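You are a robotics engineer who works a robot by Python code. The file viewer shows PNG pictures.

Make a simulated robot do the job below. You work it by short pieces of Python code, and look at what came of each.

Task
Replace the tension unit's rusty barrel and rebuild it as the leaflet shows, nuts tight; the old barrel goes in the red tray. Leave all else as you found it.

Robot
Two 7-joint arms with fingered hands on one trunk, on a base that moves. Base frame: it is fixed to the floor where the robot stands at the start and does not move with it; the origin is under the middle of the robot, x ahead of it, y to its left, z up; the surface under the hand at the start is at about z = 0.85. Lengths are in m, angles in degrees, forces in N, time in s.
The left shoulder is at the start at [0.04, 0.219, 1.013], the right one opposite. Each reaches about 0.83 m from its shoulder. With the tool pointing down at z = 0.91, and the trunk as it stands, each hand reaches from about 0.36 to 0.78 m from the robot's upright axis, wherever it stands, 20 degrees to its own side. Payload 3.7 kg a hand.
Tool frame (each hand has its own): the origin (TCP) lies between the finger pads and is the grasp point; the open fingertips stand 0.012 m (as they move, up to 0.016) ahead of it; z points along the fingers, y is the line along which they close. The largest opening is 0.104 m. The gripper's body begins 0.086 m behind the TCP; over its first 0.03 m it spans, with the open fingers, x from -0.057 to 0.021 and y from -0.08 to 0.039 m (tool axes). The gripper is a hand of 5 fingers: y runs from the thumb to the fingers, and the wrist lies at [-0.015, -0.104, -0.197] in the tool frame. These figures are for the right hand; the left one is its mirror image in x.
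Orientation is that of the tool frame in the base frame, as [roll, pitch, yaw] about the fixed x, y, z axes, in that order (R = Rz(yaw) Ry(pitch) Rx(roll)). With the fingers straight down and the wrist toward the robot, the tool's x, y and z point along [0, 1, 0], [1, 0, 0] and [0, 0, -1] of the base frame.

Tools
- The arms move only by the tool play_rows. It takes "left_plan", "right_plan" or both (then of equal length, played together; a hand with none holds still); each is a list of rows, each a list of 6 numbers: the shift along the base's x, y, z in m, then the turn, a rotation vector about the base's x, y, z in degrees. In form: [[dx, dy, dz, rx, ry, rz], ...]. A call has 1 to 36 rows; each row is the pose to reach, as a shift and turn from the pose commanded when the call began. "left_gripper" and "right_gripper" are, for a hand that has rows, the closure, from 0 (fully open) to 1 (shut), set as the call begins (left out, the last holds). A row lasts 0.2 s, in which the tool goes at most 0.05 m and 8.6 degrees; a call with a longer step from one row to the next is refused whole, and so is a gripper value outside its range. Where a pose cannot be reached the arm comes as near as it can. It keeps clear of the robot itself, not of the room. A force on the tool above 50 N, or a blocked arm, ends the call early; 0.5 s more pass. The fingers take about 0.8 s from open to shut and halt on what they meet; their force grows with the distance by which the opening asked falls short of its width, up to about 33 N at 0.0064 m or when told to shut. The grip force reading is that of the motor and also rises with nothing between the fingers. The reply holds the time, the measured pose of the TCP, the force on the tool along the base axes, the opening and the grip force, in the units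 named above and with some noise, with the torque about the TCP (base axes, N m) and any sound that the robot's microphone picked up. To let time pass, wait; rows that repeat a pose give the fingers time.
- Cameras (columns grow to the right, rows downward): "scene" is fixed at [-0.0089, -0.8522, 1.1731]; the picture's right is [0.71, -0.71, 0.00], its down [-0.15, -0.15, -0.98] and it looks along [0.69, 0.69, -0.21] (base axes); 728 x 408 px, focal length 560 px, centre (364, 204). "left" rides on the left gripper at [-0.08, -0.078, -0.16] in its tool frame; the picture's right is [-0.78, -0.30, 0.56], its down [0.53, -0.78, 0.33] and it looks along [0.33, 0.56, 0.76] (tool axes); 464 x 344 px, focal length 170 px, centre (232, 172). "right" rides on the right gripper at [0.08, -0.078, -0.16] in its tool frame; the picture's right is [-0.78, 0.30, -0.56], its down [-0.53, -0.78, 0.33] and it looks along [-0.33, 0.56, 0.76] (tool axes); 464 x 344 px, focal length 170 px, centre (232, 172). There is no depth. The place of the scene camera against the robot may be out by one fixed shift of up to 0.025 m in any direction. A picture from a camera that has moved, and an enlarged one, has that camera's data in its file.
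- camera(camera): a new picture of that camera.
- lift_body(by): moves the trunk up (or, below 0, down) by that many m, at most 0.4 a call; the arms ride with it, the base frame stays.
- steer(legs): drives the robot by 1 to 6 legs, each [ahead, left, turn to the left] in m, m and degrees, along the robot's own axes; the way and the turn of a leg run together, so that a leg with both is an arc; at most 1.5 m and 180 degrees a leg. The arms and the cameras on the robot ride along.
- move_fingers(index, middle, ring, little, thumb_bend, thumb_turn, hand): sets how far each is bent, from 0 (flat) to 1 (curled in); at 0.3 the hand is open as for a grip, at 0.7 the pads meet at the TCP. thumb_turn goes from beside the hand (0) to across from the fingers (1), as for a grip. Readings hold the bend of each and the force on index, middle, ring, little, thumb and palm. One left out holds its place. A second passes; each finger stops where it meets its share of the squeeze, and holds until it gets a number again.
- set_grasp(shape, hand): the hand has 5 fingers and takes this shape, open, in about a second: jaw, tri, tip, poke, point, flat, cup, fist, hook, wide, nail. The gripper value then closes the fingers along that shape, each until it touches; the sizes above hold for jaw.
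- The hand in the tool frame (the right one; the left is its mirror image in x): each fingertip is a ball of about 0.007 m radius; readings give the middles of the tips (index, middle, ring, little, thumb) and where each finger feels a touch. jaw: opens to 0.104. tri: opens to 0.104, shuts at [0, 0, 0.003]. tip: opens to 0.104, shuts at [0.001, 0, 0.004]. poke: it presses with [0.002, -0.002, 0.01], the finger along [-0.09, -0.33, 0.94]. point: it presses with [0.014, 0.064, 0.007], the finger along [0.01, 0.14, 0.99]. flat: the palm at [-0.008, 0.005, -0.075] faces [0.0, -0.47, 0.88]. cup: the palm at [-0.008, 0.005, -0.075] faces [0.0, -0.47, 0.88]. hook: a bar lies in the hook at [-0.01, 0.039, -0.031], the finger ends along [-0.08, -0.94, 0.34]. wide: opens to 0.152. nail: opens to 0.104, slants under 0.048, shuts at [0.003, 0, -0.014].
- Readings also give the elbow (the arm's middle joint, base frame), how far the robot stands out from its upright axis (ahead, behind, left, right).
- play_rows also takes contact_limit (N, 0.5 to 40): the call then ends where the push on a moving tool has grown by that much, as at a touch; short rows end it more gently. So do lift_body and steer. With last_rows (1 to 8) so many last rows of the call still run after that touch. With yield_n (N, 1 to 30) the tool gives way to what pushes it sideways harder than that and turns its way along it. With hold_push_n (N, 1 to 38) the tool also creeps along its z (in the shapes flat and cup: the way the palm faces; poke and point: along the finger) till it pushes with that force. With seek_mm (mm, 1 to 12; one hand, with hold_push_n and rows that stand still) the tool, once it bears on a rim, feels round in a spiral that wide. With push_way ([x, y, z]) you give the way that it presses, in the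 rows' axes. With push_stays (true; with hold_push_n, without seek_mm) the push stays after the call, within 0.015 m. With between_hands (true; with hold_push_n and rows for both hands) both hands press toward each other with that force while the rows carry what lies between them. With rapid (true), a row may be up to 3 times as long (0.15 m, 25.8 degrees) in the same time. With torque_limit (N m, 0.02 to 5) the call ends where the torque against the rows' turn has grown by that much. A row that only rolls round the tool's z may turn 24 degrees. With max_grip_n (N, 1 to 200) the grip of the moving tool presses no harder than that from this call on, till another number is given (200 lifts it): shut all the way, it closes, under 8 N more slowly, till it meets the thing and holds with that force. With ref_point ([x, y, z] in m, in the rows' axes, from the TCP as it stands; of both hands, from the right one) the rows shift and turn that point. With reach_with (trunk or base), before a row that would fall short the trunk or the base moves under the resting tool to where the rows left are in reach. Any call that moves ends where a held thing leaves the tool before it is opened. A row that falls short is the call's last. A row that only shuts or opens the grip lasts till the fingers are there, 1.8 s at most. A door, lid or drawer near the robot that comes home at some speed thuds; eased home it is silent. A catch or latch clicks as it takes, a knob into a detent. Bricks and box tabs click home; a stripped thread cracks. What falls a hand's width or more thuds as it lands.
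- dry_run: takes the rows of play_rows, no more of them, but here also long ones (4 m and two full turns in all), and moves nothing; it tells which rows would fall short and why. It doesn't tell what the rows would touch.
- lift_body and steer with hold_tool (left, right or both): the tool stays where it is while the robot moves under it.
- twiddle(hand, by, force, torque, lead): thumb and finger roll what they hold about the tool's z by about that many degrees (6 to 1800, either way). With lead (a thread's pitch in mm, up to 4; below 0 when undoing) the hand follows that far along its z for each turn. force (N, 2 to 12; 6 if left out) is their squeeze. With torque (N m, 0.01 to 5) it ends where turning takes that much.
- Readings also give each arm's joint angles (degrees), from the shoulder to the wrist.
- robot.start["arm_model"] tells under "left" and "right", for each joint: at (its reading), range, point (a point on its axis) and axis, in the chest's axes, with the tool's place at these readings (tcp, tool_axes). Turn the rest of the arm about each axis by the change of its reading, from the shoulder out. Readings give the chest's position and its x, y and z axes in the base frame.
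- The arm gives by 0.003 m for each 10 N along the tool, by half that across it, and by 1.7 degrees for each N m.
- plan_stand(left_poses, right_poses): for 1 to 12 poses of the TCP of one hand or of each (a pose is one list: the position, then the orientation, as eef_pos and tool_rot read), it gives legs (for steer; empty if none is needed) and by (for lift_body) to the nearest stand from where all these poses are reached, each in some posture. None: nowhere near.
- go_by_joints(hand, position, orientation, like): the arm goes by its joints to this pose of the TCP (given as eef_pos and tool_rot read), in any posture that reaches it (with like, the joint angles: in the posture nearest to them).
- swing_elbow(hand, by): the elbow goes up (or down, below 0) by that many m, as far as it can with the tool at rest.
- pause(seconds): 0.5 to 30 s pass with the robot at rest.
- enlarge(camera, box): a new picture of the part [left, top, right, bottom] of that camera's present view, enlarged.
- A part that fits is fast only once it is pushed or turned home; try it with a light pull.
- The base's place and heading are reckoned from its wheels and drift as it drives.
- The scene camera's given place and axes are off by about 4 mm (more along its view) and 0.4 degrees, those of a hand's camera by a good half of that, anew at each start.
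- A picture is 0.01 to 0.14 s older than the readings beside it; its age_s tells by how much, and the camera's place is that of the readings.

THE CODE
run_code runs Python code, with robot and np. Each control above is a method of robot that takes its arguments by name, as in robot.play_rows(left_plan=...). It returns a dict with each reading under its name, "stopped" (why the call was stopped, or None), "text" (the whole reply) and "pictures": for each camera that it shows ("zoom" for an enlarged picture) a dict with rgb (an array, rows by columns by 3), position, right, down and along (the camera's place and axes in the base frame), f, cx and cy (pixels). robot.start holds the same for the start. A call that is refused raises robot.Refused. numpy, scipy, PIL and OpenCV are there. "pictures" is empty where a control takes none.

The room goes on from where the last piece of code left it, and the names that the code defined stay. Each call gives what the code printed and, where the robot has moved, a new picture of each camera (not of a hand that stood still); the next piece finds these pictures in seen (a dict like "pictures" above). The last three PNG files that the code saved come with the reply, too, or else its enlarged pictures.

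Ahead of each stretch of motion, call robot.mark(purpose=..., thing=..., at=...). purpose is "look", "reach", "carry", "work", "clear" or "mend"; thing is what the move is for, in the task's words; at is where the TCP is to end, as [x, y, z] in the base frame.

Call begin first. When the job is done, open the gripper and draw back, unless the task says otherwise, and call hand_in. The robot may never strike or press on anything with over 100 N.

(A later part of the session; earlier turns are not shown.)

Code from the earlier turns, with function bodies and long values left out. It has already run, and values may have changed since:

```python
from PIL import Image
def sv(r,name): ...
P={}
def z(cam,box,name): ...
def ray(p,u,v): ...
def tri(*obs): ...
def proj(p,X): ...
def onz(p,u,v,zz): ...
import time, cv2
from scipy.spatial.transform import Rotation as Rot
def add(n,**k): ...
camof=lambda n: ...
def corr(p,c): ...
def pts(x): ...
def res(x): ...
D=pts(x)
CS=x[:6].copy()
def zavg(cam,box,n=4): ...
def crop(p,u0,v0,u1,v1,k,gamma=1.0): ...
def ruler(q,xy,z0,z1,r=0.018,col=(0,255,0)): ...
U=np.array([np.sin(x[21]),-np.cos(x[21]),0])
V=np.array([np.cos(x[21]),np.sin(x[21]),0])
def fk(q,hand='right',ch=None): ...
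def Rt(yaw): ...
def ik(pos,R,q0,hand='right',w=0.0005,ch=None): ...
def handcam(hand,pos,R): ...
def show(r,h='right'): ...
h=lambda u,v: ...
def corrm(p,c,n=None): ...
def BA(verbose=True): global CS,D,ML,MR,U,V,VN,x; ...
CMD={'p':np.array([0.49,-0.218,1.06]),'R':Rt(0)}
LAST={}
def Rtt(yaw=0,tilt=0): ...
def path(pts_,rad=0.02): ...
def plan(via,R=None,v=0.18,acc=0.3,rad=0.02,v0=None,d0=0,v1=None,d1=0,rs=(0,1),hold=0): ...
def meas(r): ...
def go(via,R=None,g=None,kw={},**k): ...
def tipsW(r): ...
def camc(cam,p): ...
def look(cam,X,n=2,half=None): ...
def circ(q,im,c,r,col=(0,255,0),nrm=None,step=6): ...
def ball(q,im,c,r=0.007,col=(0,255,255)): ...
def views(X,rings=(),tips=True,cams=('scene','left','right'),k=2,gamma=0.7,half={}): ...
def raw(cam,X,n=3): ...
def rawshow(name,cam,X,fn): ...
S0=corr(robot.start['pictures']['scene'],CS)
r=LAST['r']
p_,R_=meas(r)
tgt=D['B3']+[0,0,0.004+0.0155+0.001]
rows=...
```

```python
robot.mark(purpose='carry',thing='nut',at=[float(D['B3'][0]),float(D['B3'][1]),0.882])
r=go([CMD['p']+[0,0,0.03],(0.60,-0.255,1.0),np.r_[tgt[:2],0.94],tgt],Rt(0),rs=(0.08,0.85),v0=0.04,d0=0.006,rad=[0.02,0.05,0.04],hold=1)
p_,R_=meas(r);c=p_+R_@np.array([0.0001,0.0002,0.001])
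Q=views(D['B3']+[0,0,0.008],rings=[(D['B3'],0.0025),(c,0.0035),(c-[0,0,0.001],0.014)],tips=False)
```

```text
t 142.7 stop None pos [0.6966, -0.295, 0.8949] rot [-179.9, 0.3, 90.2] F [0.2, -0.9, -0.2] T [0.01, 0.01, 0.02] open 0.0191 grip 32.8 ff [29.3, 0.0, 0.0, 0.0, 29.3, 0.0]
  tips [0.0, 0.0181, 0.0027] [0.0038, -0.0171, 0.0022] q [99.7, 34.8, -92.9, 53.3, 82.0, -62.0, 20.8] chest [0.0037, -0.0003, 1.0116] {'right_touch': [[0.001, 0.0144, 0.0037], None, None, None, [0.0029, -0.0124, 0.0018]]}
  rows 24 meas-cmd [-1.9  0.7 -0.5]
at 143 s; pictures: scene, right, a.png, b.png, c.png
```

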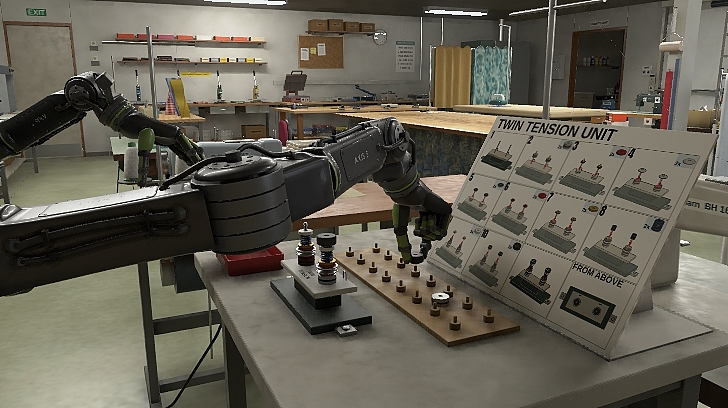

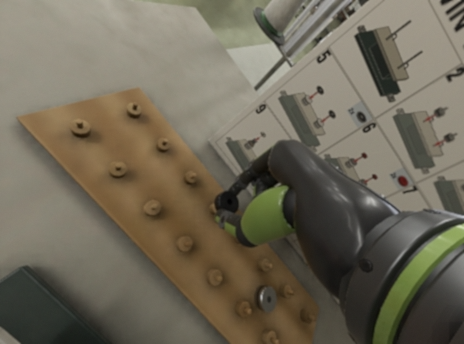

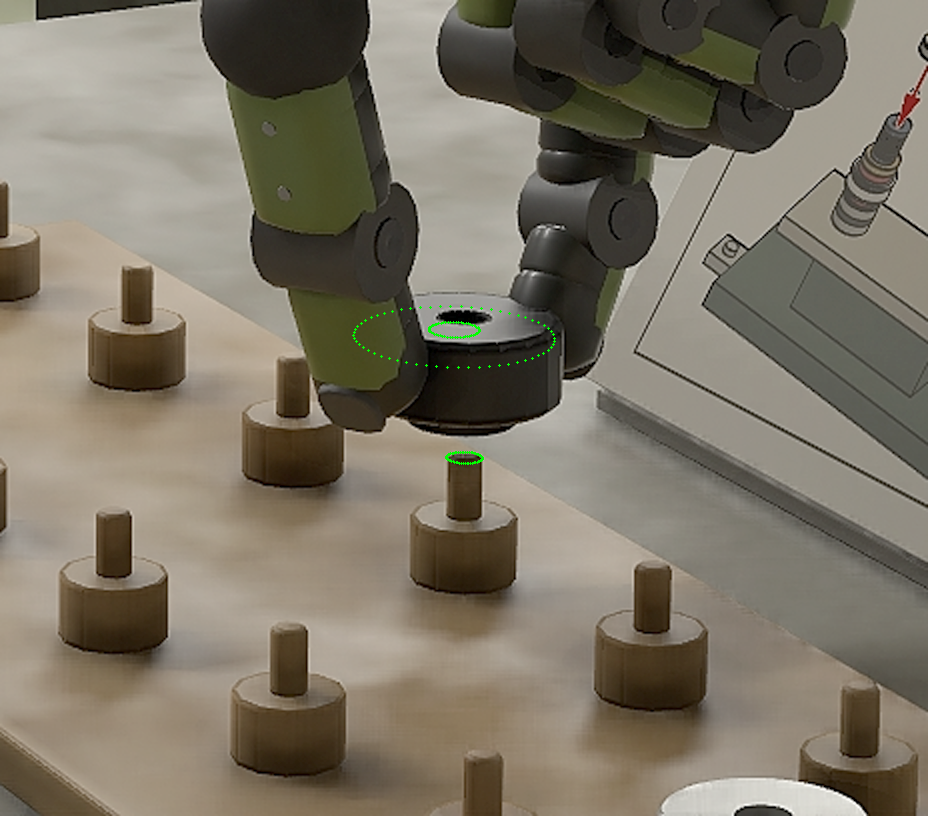

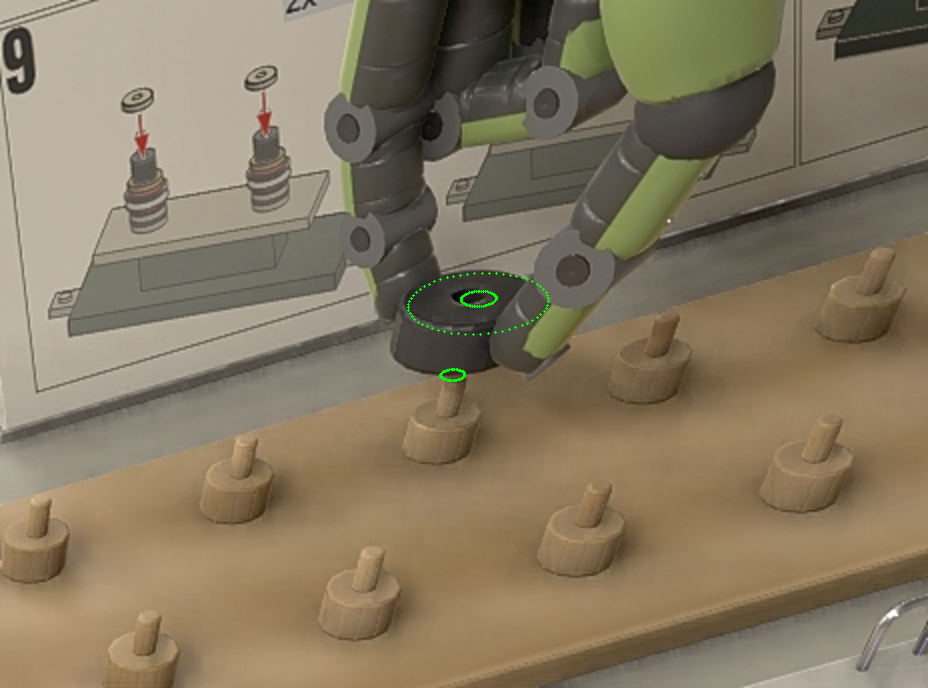

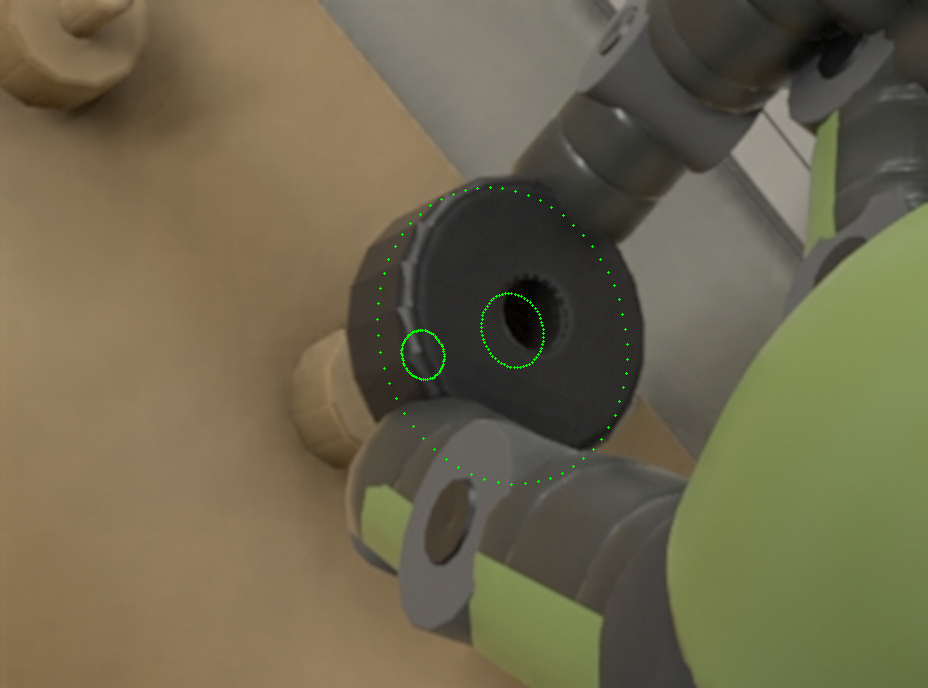

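```python
print(tri((Q['scene'],463,317),(Q['left'],470,297),(Q['right'],535,314)))
print(tri((Q['scene'],463,317),(Q['left'],470,297)))
print('B3',D['B3'])
for n,s_,l_ in[('B2',(293,359),(248,439)),('B4',(653,565),(666,316)),('F2',(114,511),(373,549)),('F3',(289,626),(599,485))]:
    X,e=tri((Q['scene'],*s_),(Q['left'],*l_));print(n,(X-D[n])*1000,e)
Image.fromarray(crop(Q['scene'],330,260,600,610,3)['rgb']).save('a.png')
Image.fromarray(crop(Q['left'],360,240,580,480,4)['rgb']).save('b.png')
```

```text
(array([ 0.6987, -0.295 ,  0.8949]), [0.0005467406063749713, 0.0010418740061142824, 0.0008933976469224186])
(array([ 0.6989, -0.2943,  0.8947]), [0.0006015380101089287, 0.0006015380101089538])
B3 [ 0.6985 -0.2957  0.8749]
B2 [-0.861  -0.392  -0.0647] [0.00034258701623410487, 0.00034258701623427916]
B4 [-0.3302  0.068  -0.1251] [0.000548275440904638, 0.0005482754409046139]
F2 [ 12.275  -19.5159 -13.9616] [0.0003703598702689731, 0.0003703598702689451]
F3 [ 11.4514 -21.5799 -14.1576] [0.0005107909553198368, 0.0005107909553198284]
at 143 s; pictures: a.png, b.png
```

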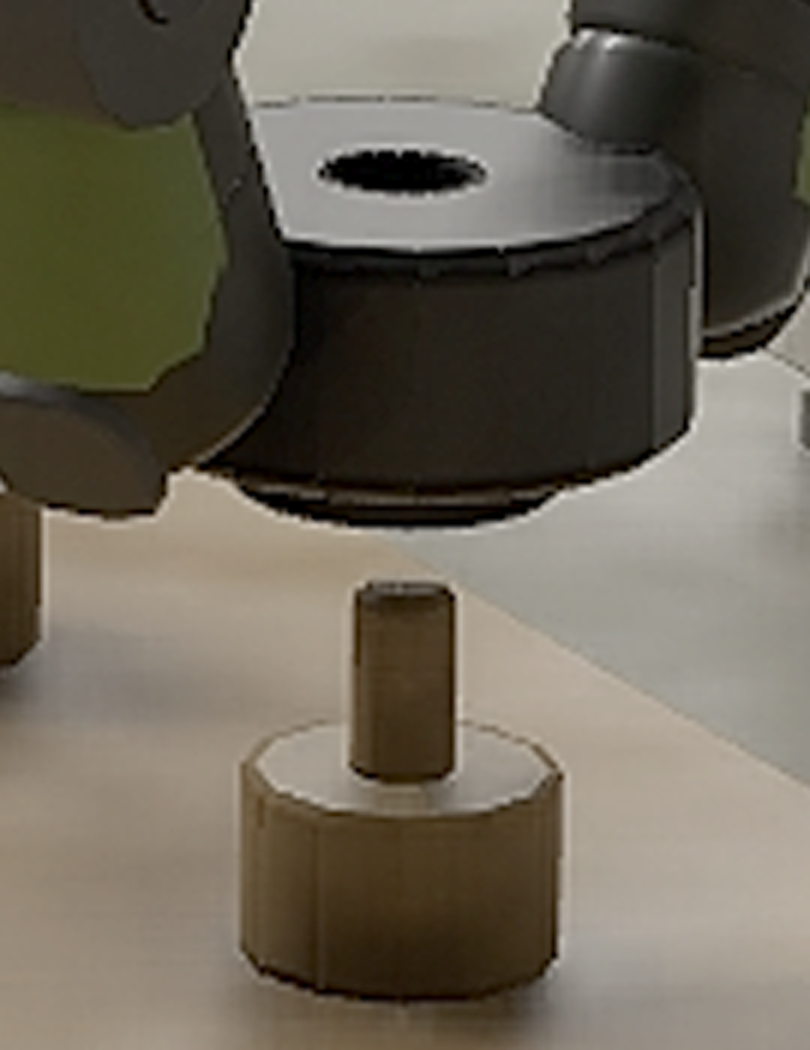

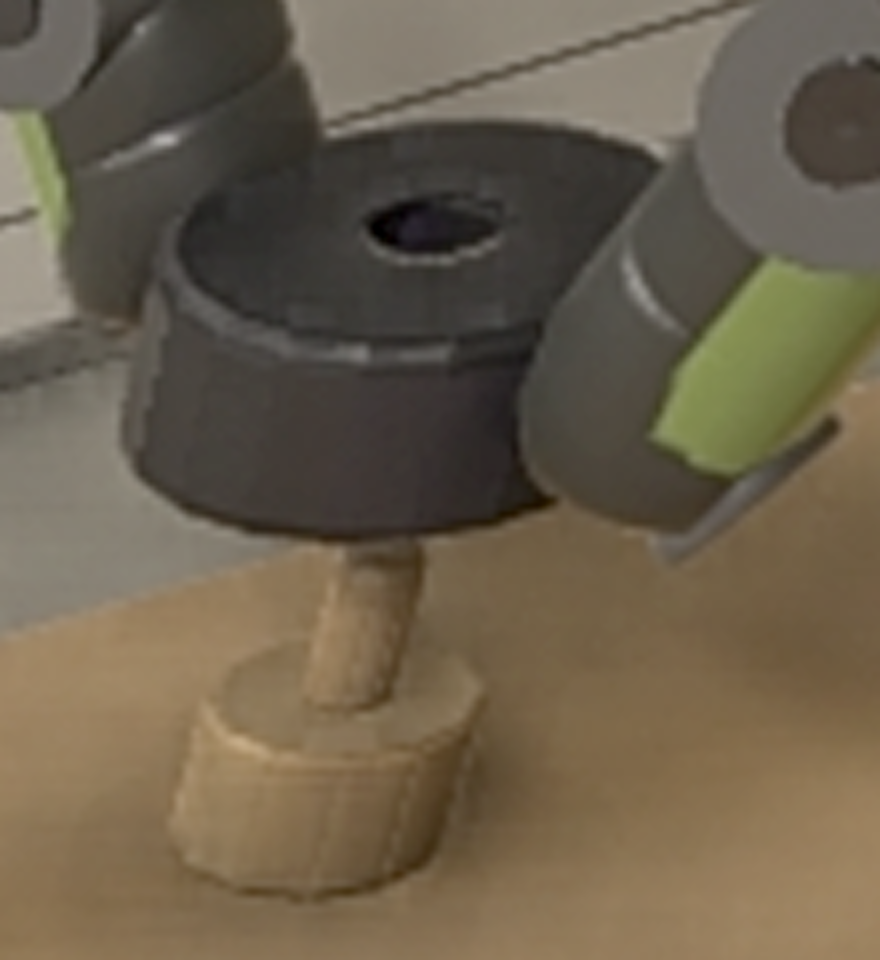

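```python
def steps(dxy,dzs,nxy=1,limit=3,g=None,extra={}):
    rows=[];zc=0
    for i,dz in enumerate(dzs):
        zc+=dz;f_=min(1,(i+1)/nxy)
        rows.append([dxy[0]*f_/1000,dxy[1]*f_/1000,-zc/1000,0,0,0])
    a=dict(extra)
    if limit:a['contact_limit']=limit
    if g is not None:a['right_gripper']=float(g)
    r0=LAST['r'];r=robot.play_rows(right_plan=rows,**a);LAST['r']=r
    if r['stopped'] is None: CMD['p']=CMD['p']+np.array(rows[-1][:3])
    else: CMD['p']=meas(r)[0]
    show(r);print('  moved',np.round((meas(r)[0]-meas(r0)[0])*1000,1),'asked',np.round(np.array(rows[-1][:3])*1000,1),r.get('right_mean force'))
    return r
r=steps((-1.0,-1.4),[1,1.5,1.5,2,2,2,1.5,1,0.7,0.3],nxy=2)
Q=views(D['B3']+[0,0,0.003],rings=[(D['B3']+[0,0,0.0065],0.0035)],tips=False,cams=('scene','left'))
```

```text
t 144.9 stop None pos [0.6958, -0.2965, 0.8816] rot [180.0, 0.3, 90.2] F [-0.9, 0.6, 0.1] T [-0.04, 0.0, 0.02] open 0.0193 grip 32.7 ff [29.9, 0.0, 0.0, 0.0, 29.7, 0.0]
  tips [0.0, 0.0181, 0.0027] [0.001, -0.0158, 0.0016] q [98.4, 35.5, -92.9, 54.4, 81.2, -60.7, 21.7] chest [0.0036, -0.0003, 1.0116] {'right_touch': [[0.0015, 0.0147, 0.0038], None, None, None, [0.0002, -0.011, 0.002]]}
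  moved [ -0.8  -1.5 -13.3] asked [ -1.   -1.4 -13.5] None
at 145 s; pictures: scene, right, a.png, b.png
```

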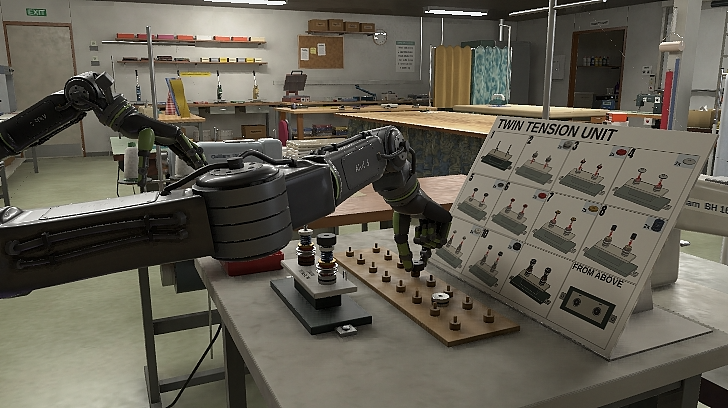

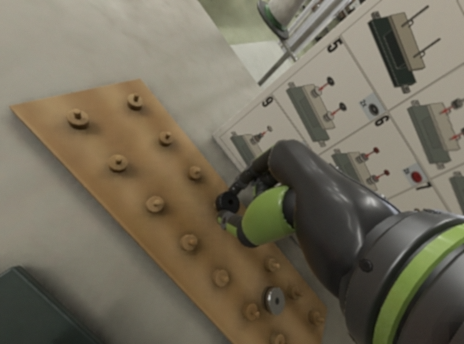

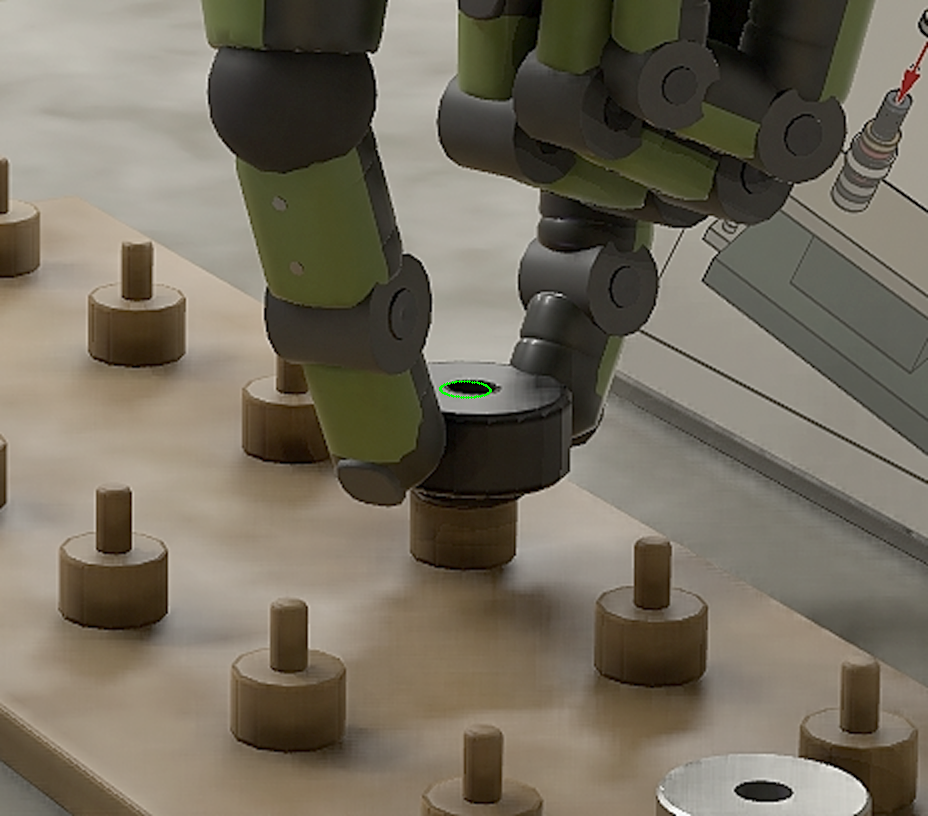

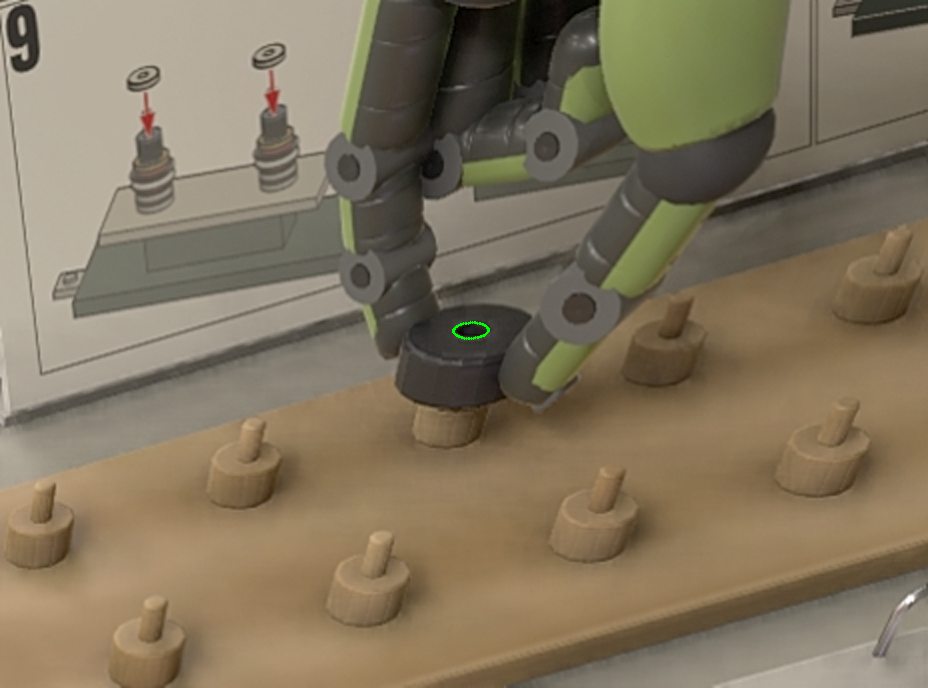

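```python
def gval(op): return float(np.clip(1-(op+0.0018)/0.104,0,1))
def grip(g,n=None):
    a={} if n is None else {'max_grip_n':n}
    r=robot.play_rows(right_plan=[[0.0]*6],right_gripper=float(g),**a);LAST['r']=r;show(r);return r
POST=np.array([0.531,-0.213])
PAD=np.array([0.0005,0.001,0.0043])
def tcp_for(c,R): return np.array(c)-R@PAD
LOG={'nut':dict(peg='B3',tcp=meas(LAST['r']),cmd=CMD['p'].copy())}
def resync():
    p_,R_=meas(LAST['r']);CMD['p']=p_;CMD['R']=R_
robot.mark(purpose='clear',thing='nut',at=[0.696,-0.2965,0.90])
grip(gval(0.038),4)
resync()
R8=Rtt(0,8)
t=tcp_for(np.r_[POST,0.951],R8)
robot.mark(purpose='reach',thing='white collar',at=t.tolist())
r=go([CMD['p']+[0,0,0.06],np.r_[t[:2],1.0]+[0.03,-0.01,0.005],np.r_[t[:2],1.0],t],R8,g=gval(0.035),rad=[0.045,0.03,0.015],rs=(0.1,0.7),v1=0.04,d1=0.008,hold=1)
Q=views(np.r_[POST,0.955],rings=[(np.r_[POST,0.953],0.011),(np.r_[POST,0.966],0.002)])
```

```text
t 146.2 stop None pos [0.6958, -0.2964, 0.8813] rot [-179.9, 0.3, 90.2] F [0.5, 0.6, 0.8] T [0.02, 0.02, -0.01] open 0.04 grip 0.0 ff [0.1, 0.0, 0.1, 0.0, 0.0, 0.0]
  tips [0.0001, 0.0272, 0.0042] [-0.0005, -0.0288, 0.0033] q [98.4, 35.5, -92.9, 54.4, 81.2, -60.8, 21.7] chest [0.0037, -0.0003, 1.0116] {}
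t 149.0 stop None pos [0.5295, -0.2152, 0.9552] rot [-180.0, -8.2, 89.8] F [-0.2, -0.2, -0.4] T [-0.02, -0.02, -0.01] open 0.0371 grip 0.1 ff [0.0, 0.1, 0.1, 0.0, 0.0, 0.0]
  tips [-0.0007, 0.0244, 0.0046] [0.0001, -0.0258, 0.003] q [111.4, 54.4, -92.1, 103.5, 81.4, -72.8, 54.8] chest [0.0014, 0.0002, 1.0109] {}
  rows 13 meas-cmd [-0.5 -1.1  0. ]
at 149 s; pictures: scene, right, a.png, b.png, c.png
```

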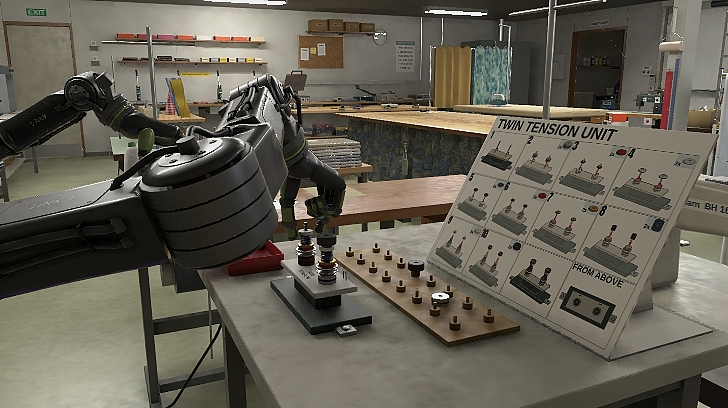

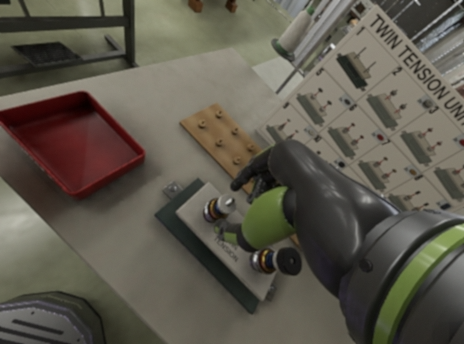

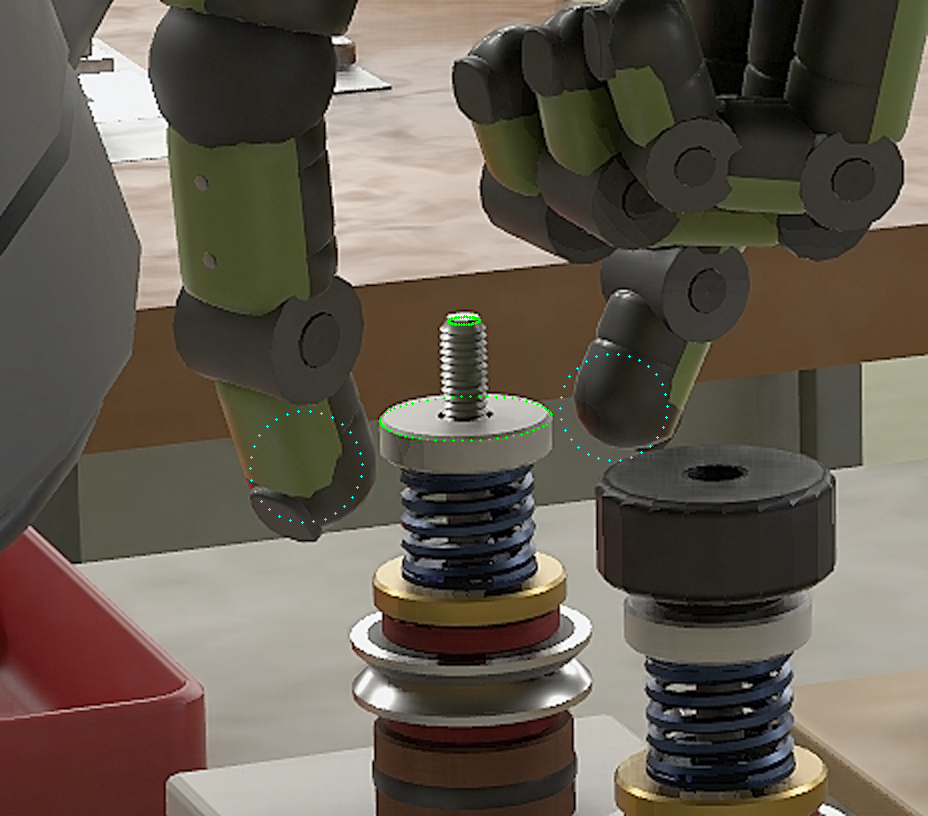

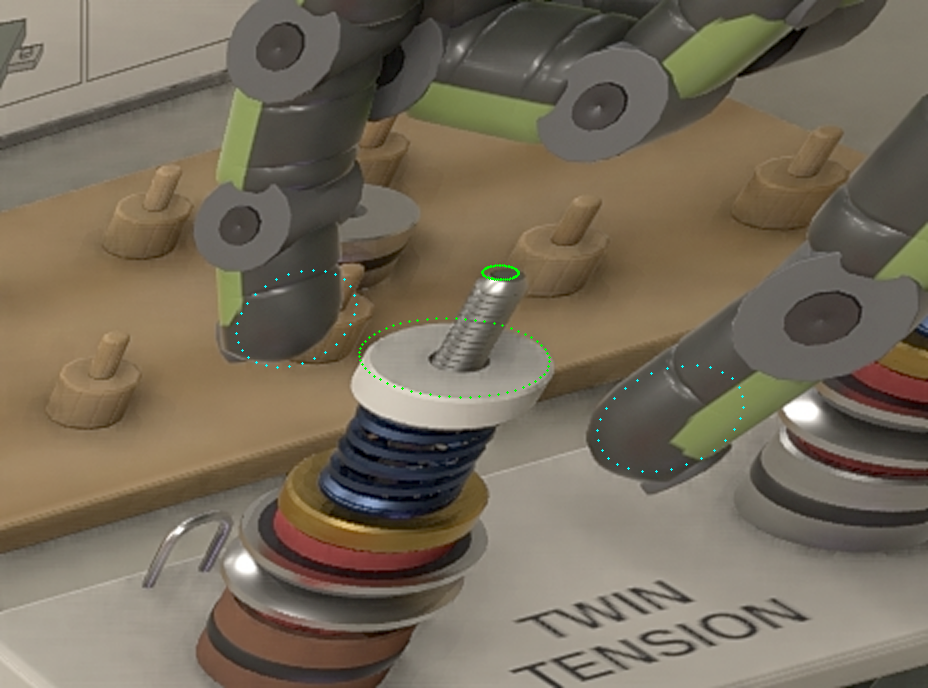

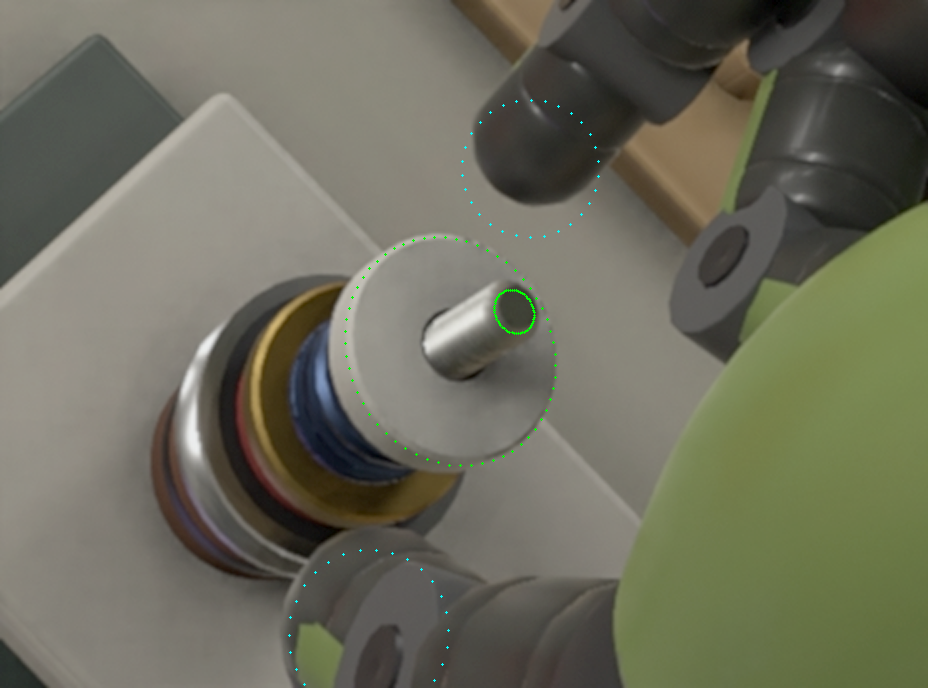

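```python
def close(d=(0,0,0),n=4):
    d=np.array(d)/1000
    r=robot.play_rows(right_plan=[list(d)+[0,0,0]],right_gripper=1.0,max_grip_n=n);LAST['r']=r;CMD['p']=CMD['p']+d;show(r);return r
robot.mark(purpose='reach',thing='white collar',at=(CMD['p']+[0,0.001,-0.0005]).tolist())
r=close((0.2,1.1,-0.5))
Q=views(np.r_[POST,0.955],rings=[(np.r_[POST,0.953],0.011)],cams=('scene','left','right'))
```

```text
t 149.7 stop None pos [0.531, -0.2138, 0.9534] rot [-180.0, -8.2, 89.7] F [-0.8, 0.0, 0.2] T [0.02, -0.01, -0.02] open 0.0248 grip 0.1 ff [0.1, 0.0, 0.0, 0.0, 0.0, 0.0]
  tips [0.0003, 0.0195, 0.0041] [-0.0002, -0.02, 0.0029] q [111.3, 54.2, -92.2, 103.5, 81.2, -72.7, 54.9] chest [0.0014, 0.0002, 1.0109] {}
at 150 s; pictures: scene, right, a.png, b.png, c.png
```

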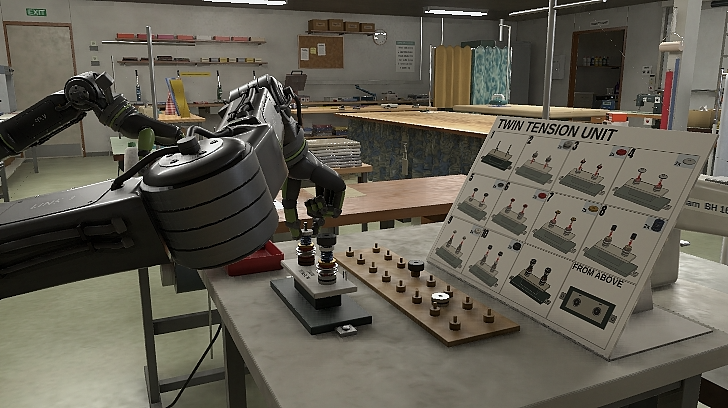

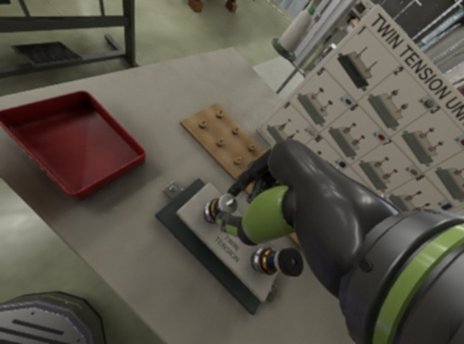

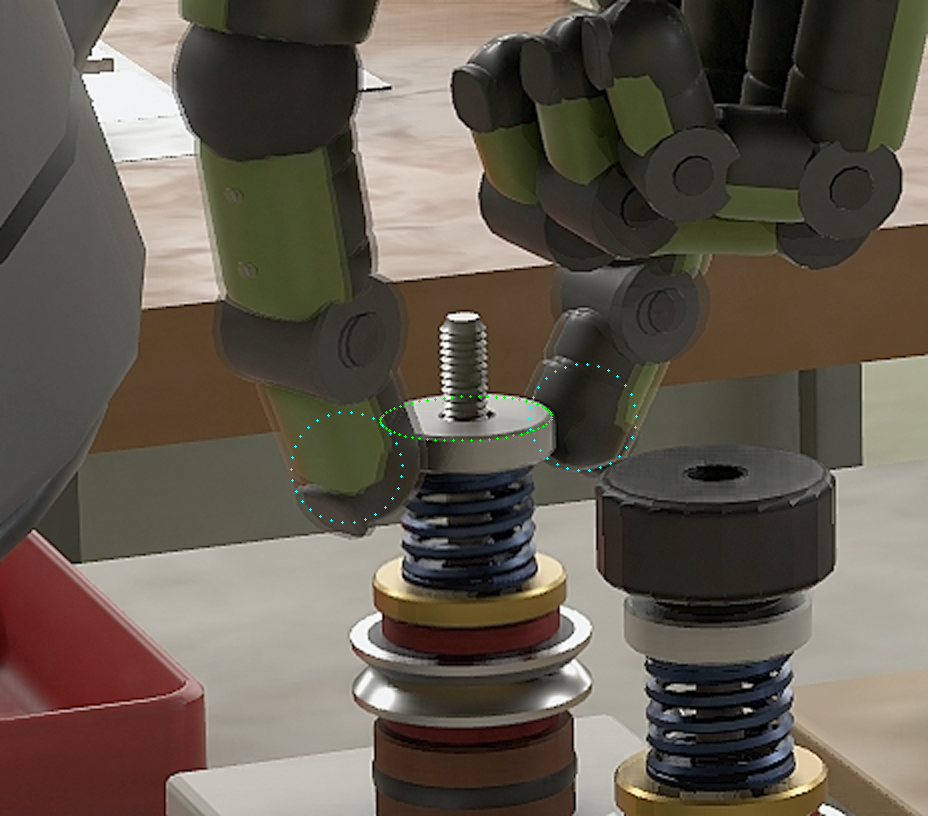

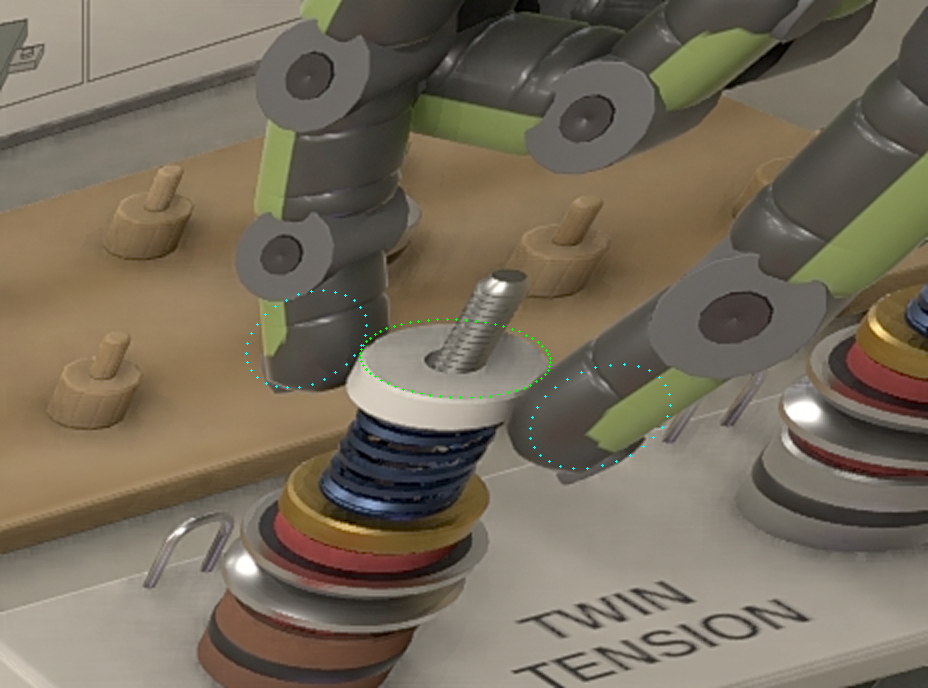

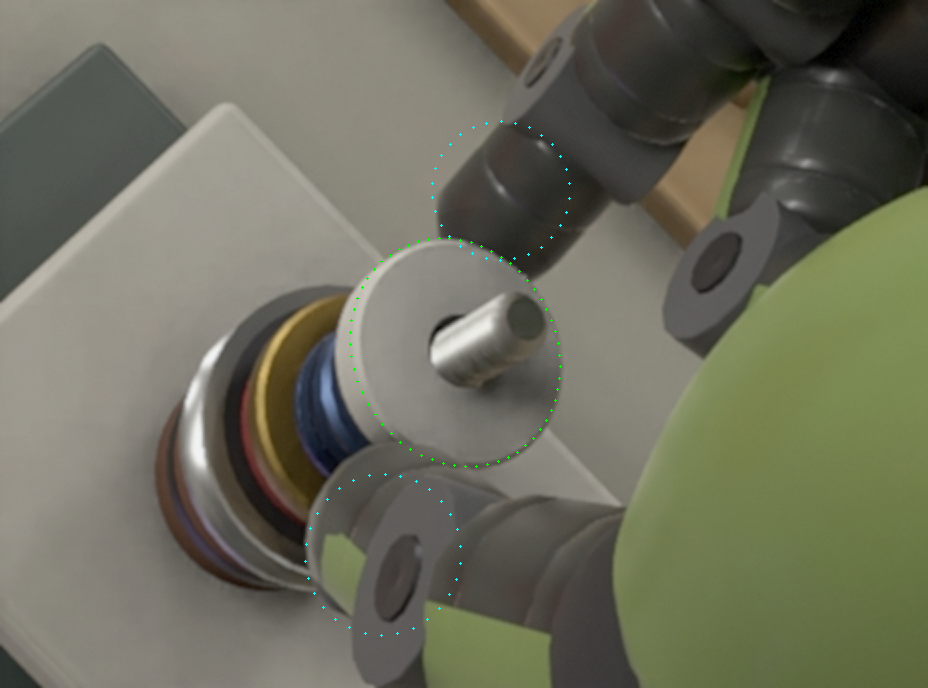

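```python
p0=robot.start['pictures']['right'];R0=Rot.from_euler('xyz',robot.start['right_tool_rot'],degrees=True).as_matrix()
A0=R0.T@np.array([p0['right'],p0['down'],p0['along']]).T;c0=R0.T@(np.array(p0['position'])-robot.start['right_eef_pos']);print(c0)
def now():
    p=robot.camera(camera='right')['pictures']['right']
    R=np.array([p['right'],p['down'],p['along']]).T@A0.T
    u,s_,vt=np.linalg.svd(R);R=u@vt
    return np.array(p['position'])-R@c0,R
p_,R_=now();print(p_,(p_-CMD['p'])*1000,Rot.from_matrix(R_).as_euler('xyz',degrees=True))
TH=dict(collar=0.005,spring=0.016,brass=0.004,felt2=0.004,disc2=0.004,disc1=0.004,felt1=0.004,barrel=0.0135,nut=0.0155)
RAD=dict(collar=0.011,spring=0.0085,brass=0.0125,felt2=0.0115,disc2=0.0155,disc1=0.0155,felt1=0.0115,barrel=0.013,nut=0.014)
TOP=dict(collar=0.953,spring=0.948,brass=0.932,felt2=0.928,disc2=0.924,disc1=0.920,felt1=0.916,barrel=0.912,nut=0.9685)
PEG=dict(nut='B3',collar='B2',spring='B1',brass='F0',felt2='F1',disc2='F2',disc1='F3',felt1='F4')
PT=0.9665
H={}
def held_top():
    p_,R_=now();return p_+R_@H['off']
def to_peg(name,thing,R=None,E=(0,0,0),gap=0.003):
    p_,R_=now();H['off']=R_.T@(np.r_[POST+H.get('dxy',0),TOP[name]]-p_);H['dxy']=0;print('part top in tool',H['off']*1000)
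    R=CMD['R'] if R is None else R
    pg=D[PEG[name]];t=pg+[0,0,gap+TH[name]]-R@H['off']-np.array(E)/1000
    up=PT-(TOP[name]-TH[name]);zc=CMD['p'][2]+up+0.022
    robot.mark(purpose='carry',thing=thing,at=(t-[0,0,0.012]).tolist())
    a=np.r_[CMD['p'][:2],zc];dd=t[:2]-a[:2];dd/=np.linalg.norm(dd)
    via=[a,np.r_[a[:2]+dd*0.05,zc],np.r_[t[:2],0.93],t]
    L=path([CMD['p']]+via,[0.016,0.03,0.03])[1][-1]
    r=go(via,R,rad=[0.016,0.03,0.03],v0=0.05,d0=up,v1=0.05,d1=0.005,rs=((up+0.01)/L,0.85),hold=1)
    return r
def check(name,target,cams=('scene','left','right')):
    c=held_top();print('predicted top',c,'target',target,'d',(c-target)*1000)
    return views((c+target)/2,rings=[(target,0.002),(c,0.0035),(c,RAD[name])],tips=False,cams=cams)
r=to_peg('collar','white collar')
Q=check('collar',D['B2'])
```

```text
[ 0.0809 -0.0751 -0.1601]
[ 0.5285 -0.2139  0.9538] [-1.686  -0.9377 -0.8621] [179.9027  -8.2061  89.8622]
part top in tool [0.8097 2.4821 0.9561]
t 152.9 stop None pos [0.715, -0.2504, 0.8847] rot [-179.9, -8.2, 89.7] F [0.9, -0.6, 0.0] T [0.0, 0.0, 0.03] open 0.0178 grip 4.6 ff [3.0, 0.1, 0.0, 0.0, 3.2, 0.0]
  tips [0.0008, 0.0147, 0.0033] [0.0003, -0.0169, 0.0031] q [96.7, 29.8, -90.5, 46.9, 87.4, -58.5, 21.3] chest [0.002, 0.0001, 1.0141] {'right_touch': [[-0.0001, 0.0102, 0.0035], None, None, None, [0.001, -0.0104, 0.0036]]}
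  rows 13 meas-cmd [ 1.6 -0.8  0.9]
predicted top [ 0.716  -0.2478  0.8825] target [ 0.7159 -0.2487  0.8749] d [0.1282 0.8724 7.6119]
at 153 s; pictures: scene, right, a.png, b.png, c.png
```

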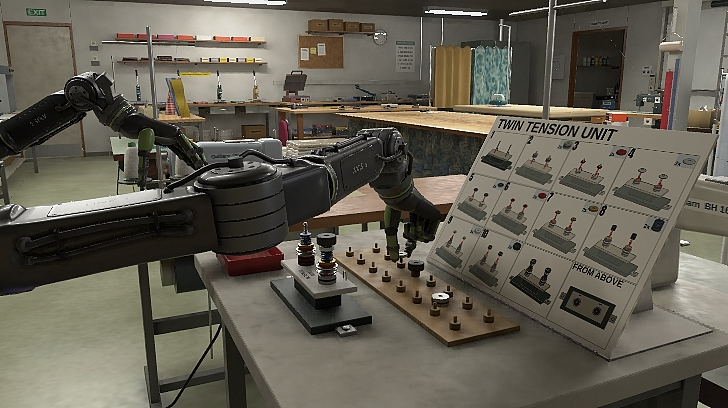

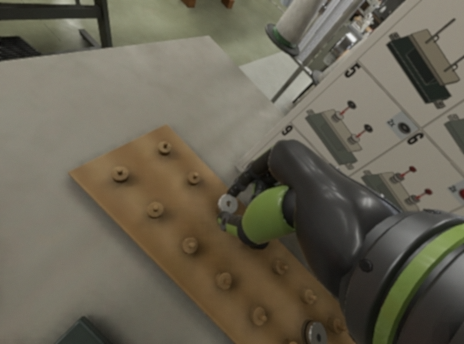

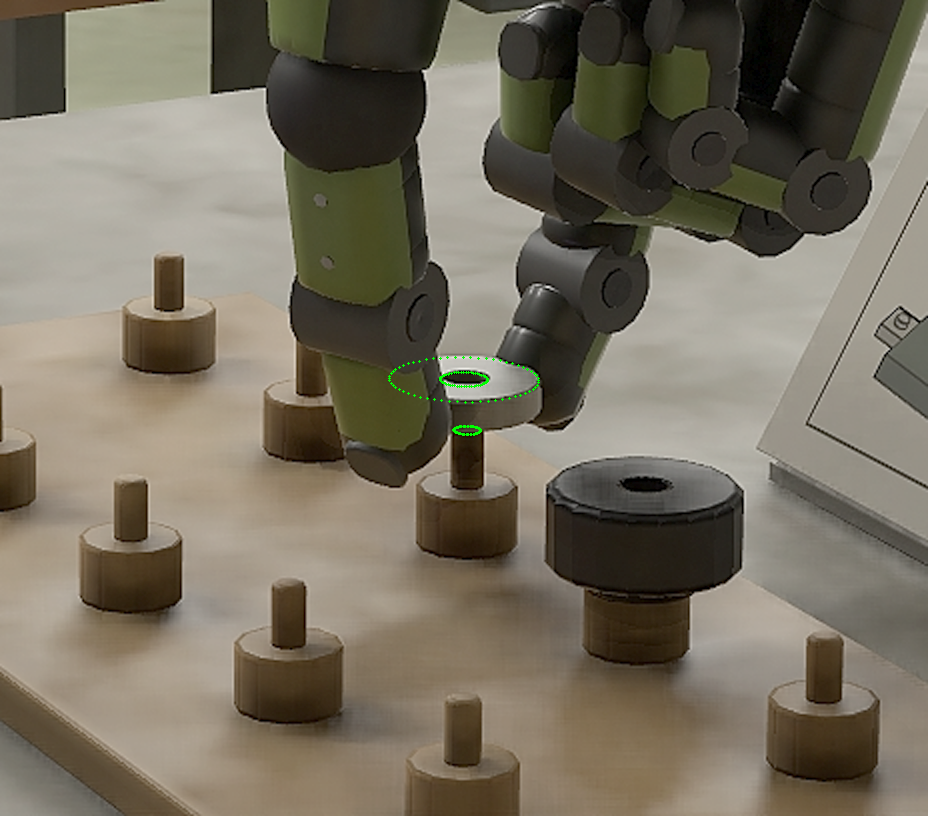

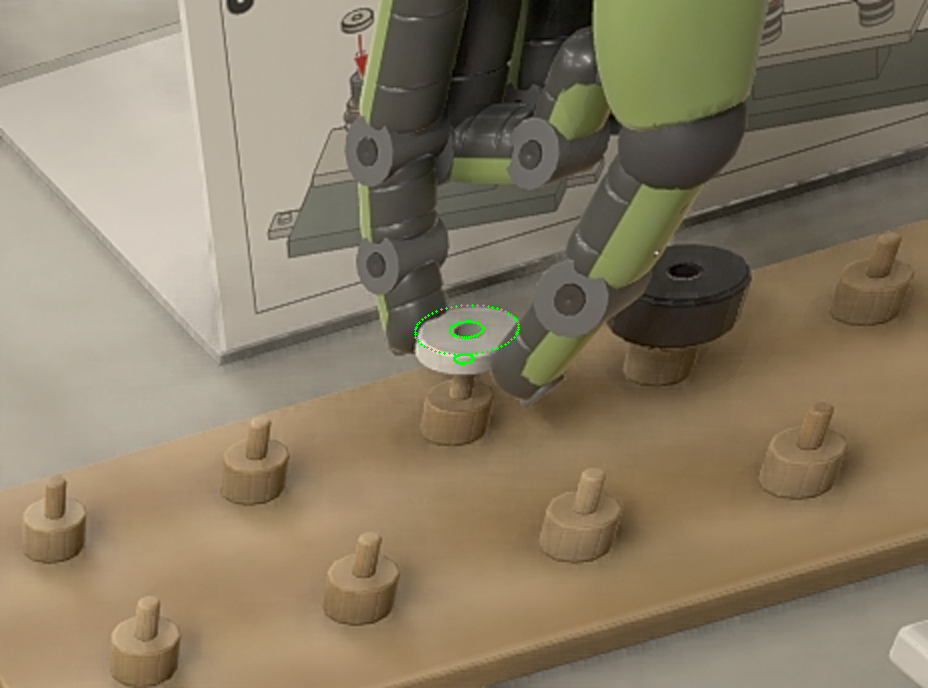

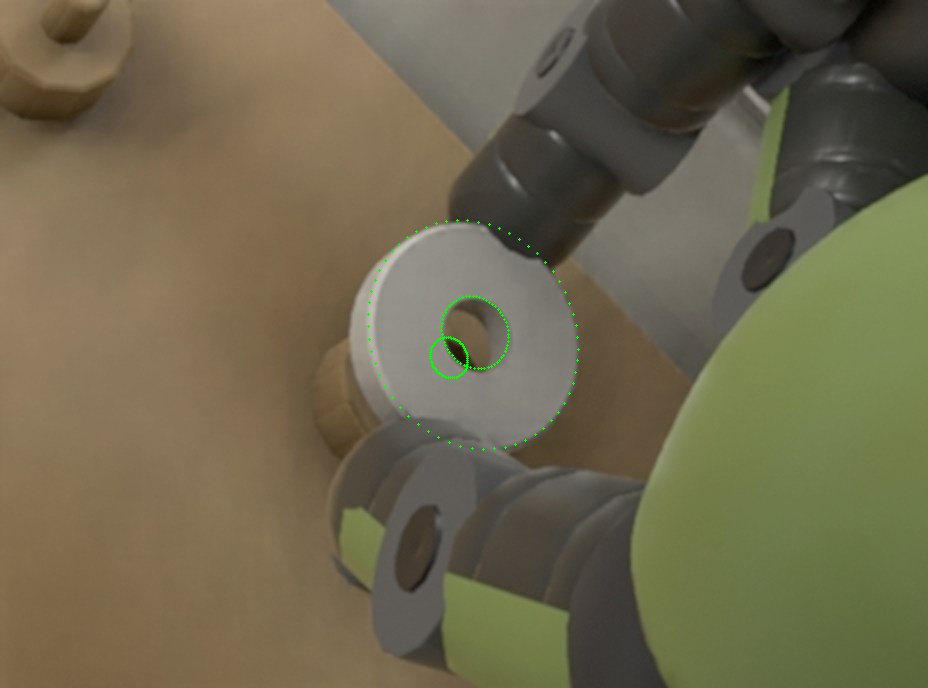

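```python
def dzlist(total):
    # mm: gentle over the pin's tip, gentle at the seat
    head=[1.0,1.5,1.5];tail=[1.2,0.6]
    mid=total-sum(head)-sum(tail);n=max(1,int(np.ceil(mid/3.0)))
    return head+[mid/n]*n+tail
def setdown(name,dxy,seat=0.866,limit=2.5,extra=0.0):
    c=held_top();tot=(c[2]-TH[name]-seat)*1000+extra
    return steps(dxy,dzlist(tot),nxy=1,limit=limit)
r=setdown('collar',(-0.3,-0.9))
Q=check('collar',D['B2'])
```

```text
t 154.5 stop None pos [0.7117, -0.2495, 0.8723] rot [-180.0, -8.2, 89.8] F [-0.3, 0.3, 0.4] T [0.0, 0.0, -0.03] open 0.0178 grip 3.7 ff [3.2, 0.0, 0.0, 0.0, 3.2, 0.0]
  tips [0.0008, 0.0147, 0.0033] [0.0003, -0.0169, 0.0031] q [95.6, 30.4, -90.5, 48.1, 86.7, -57.5, 22.0] chest [0.002, 0.0001, 1.0141] {'right_touch': [[-0.0007, 0.0098, 0.0038], None, None, None, [0.0005, -0.0106, 0.0029]]}
  moved [ -3.3   0.9 -12.4] asked [ -0.3  -0.9 -11.5] None
predicted top [ 0.7139 -0.2492  0.8716] target [ 0.7159 -0.2487  0.8749] d [-1.9571 -0.5152 -3.3408]
at 154 s; pictures: scene, right, a.png, b.png, c.png
```

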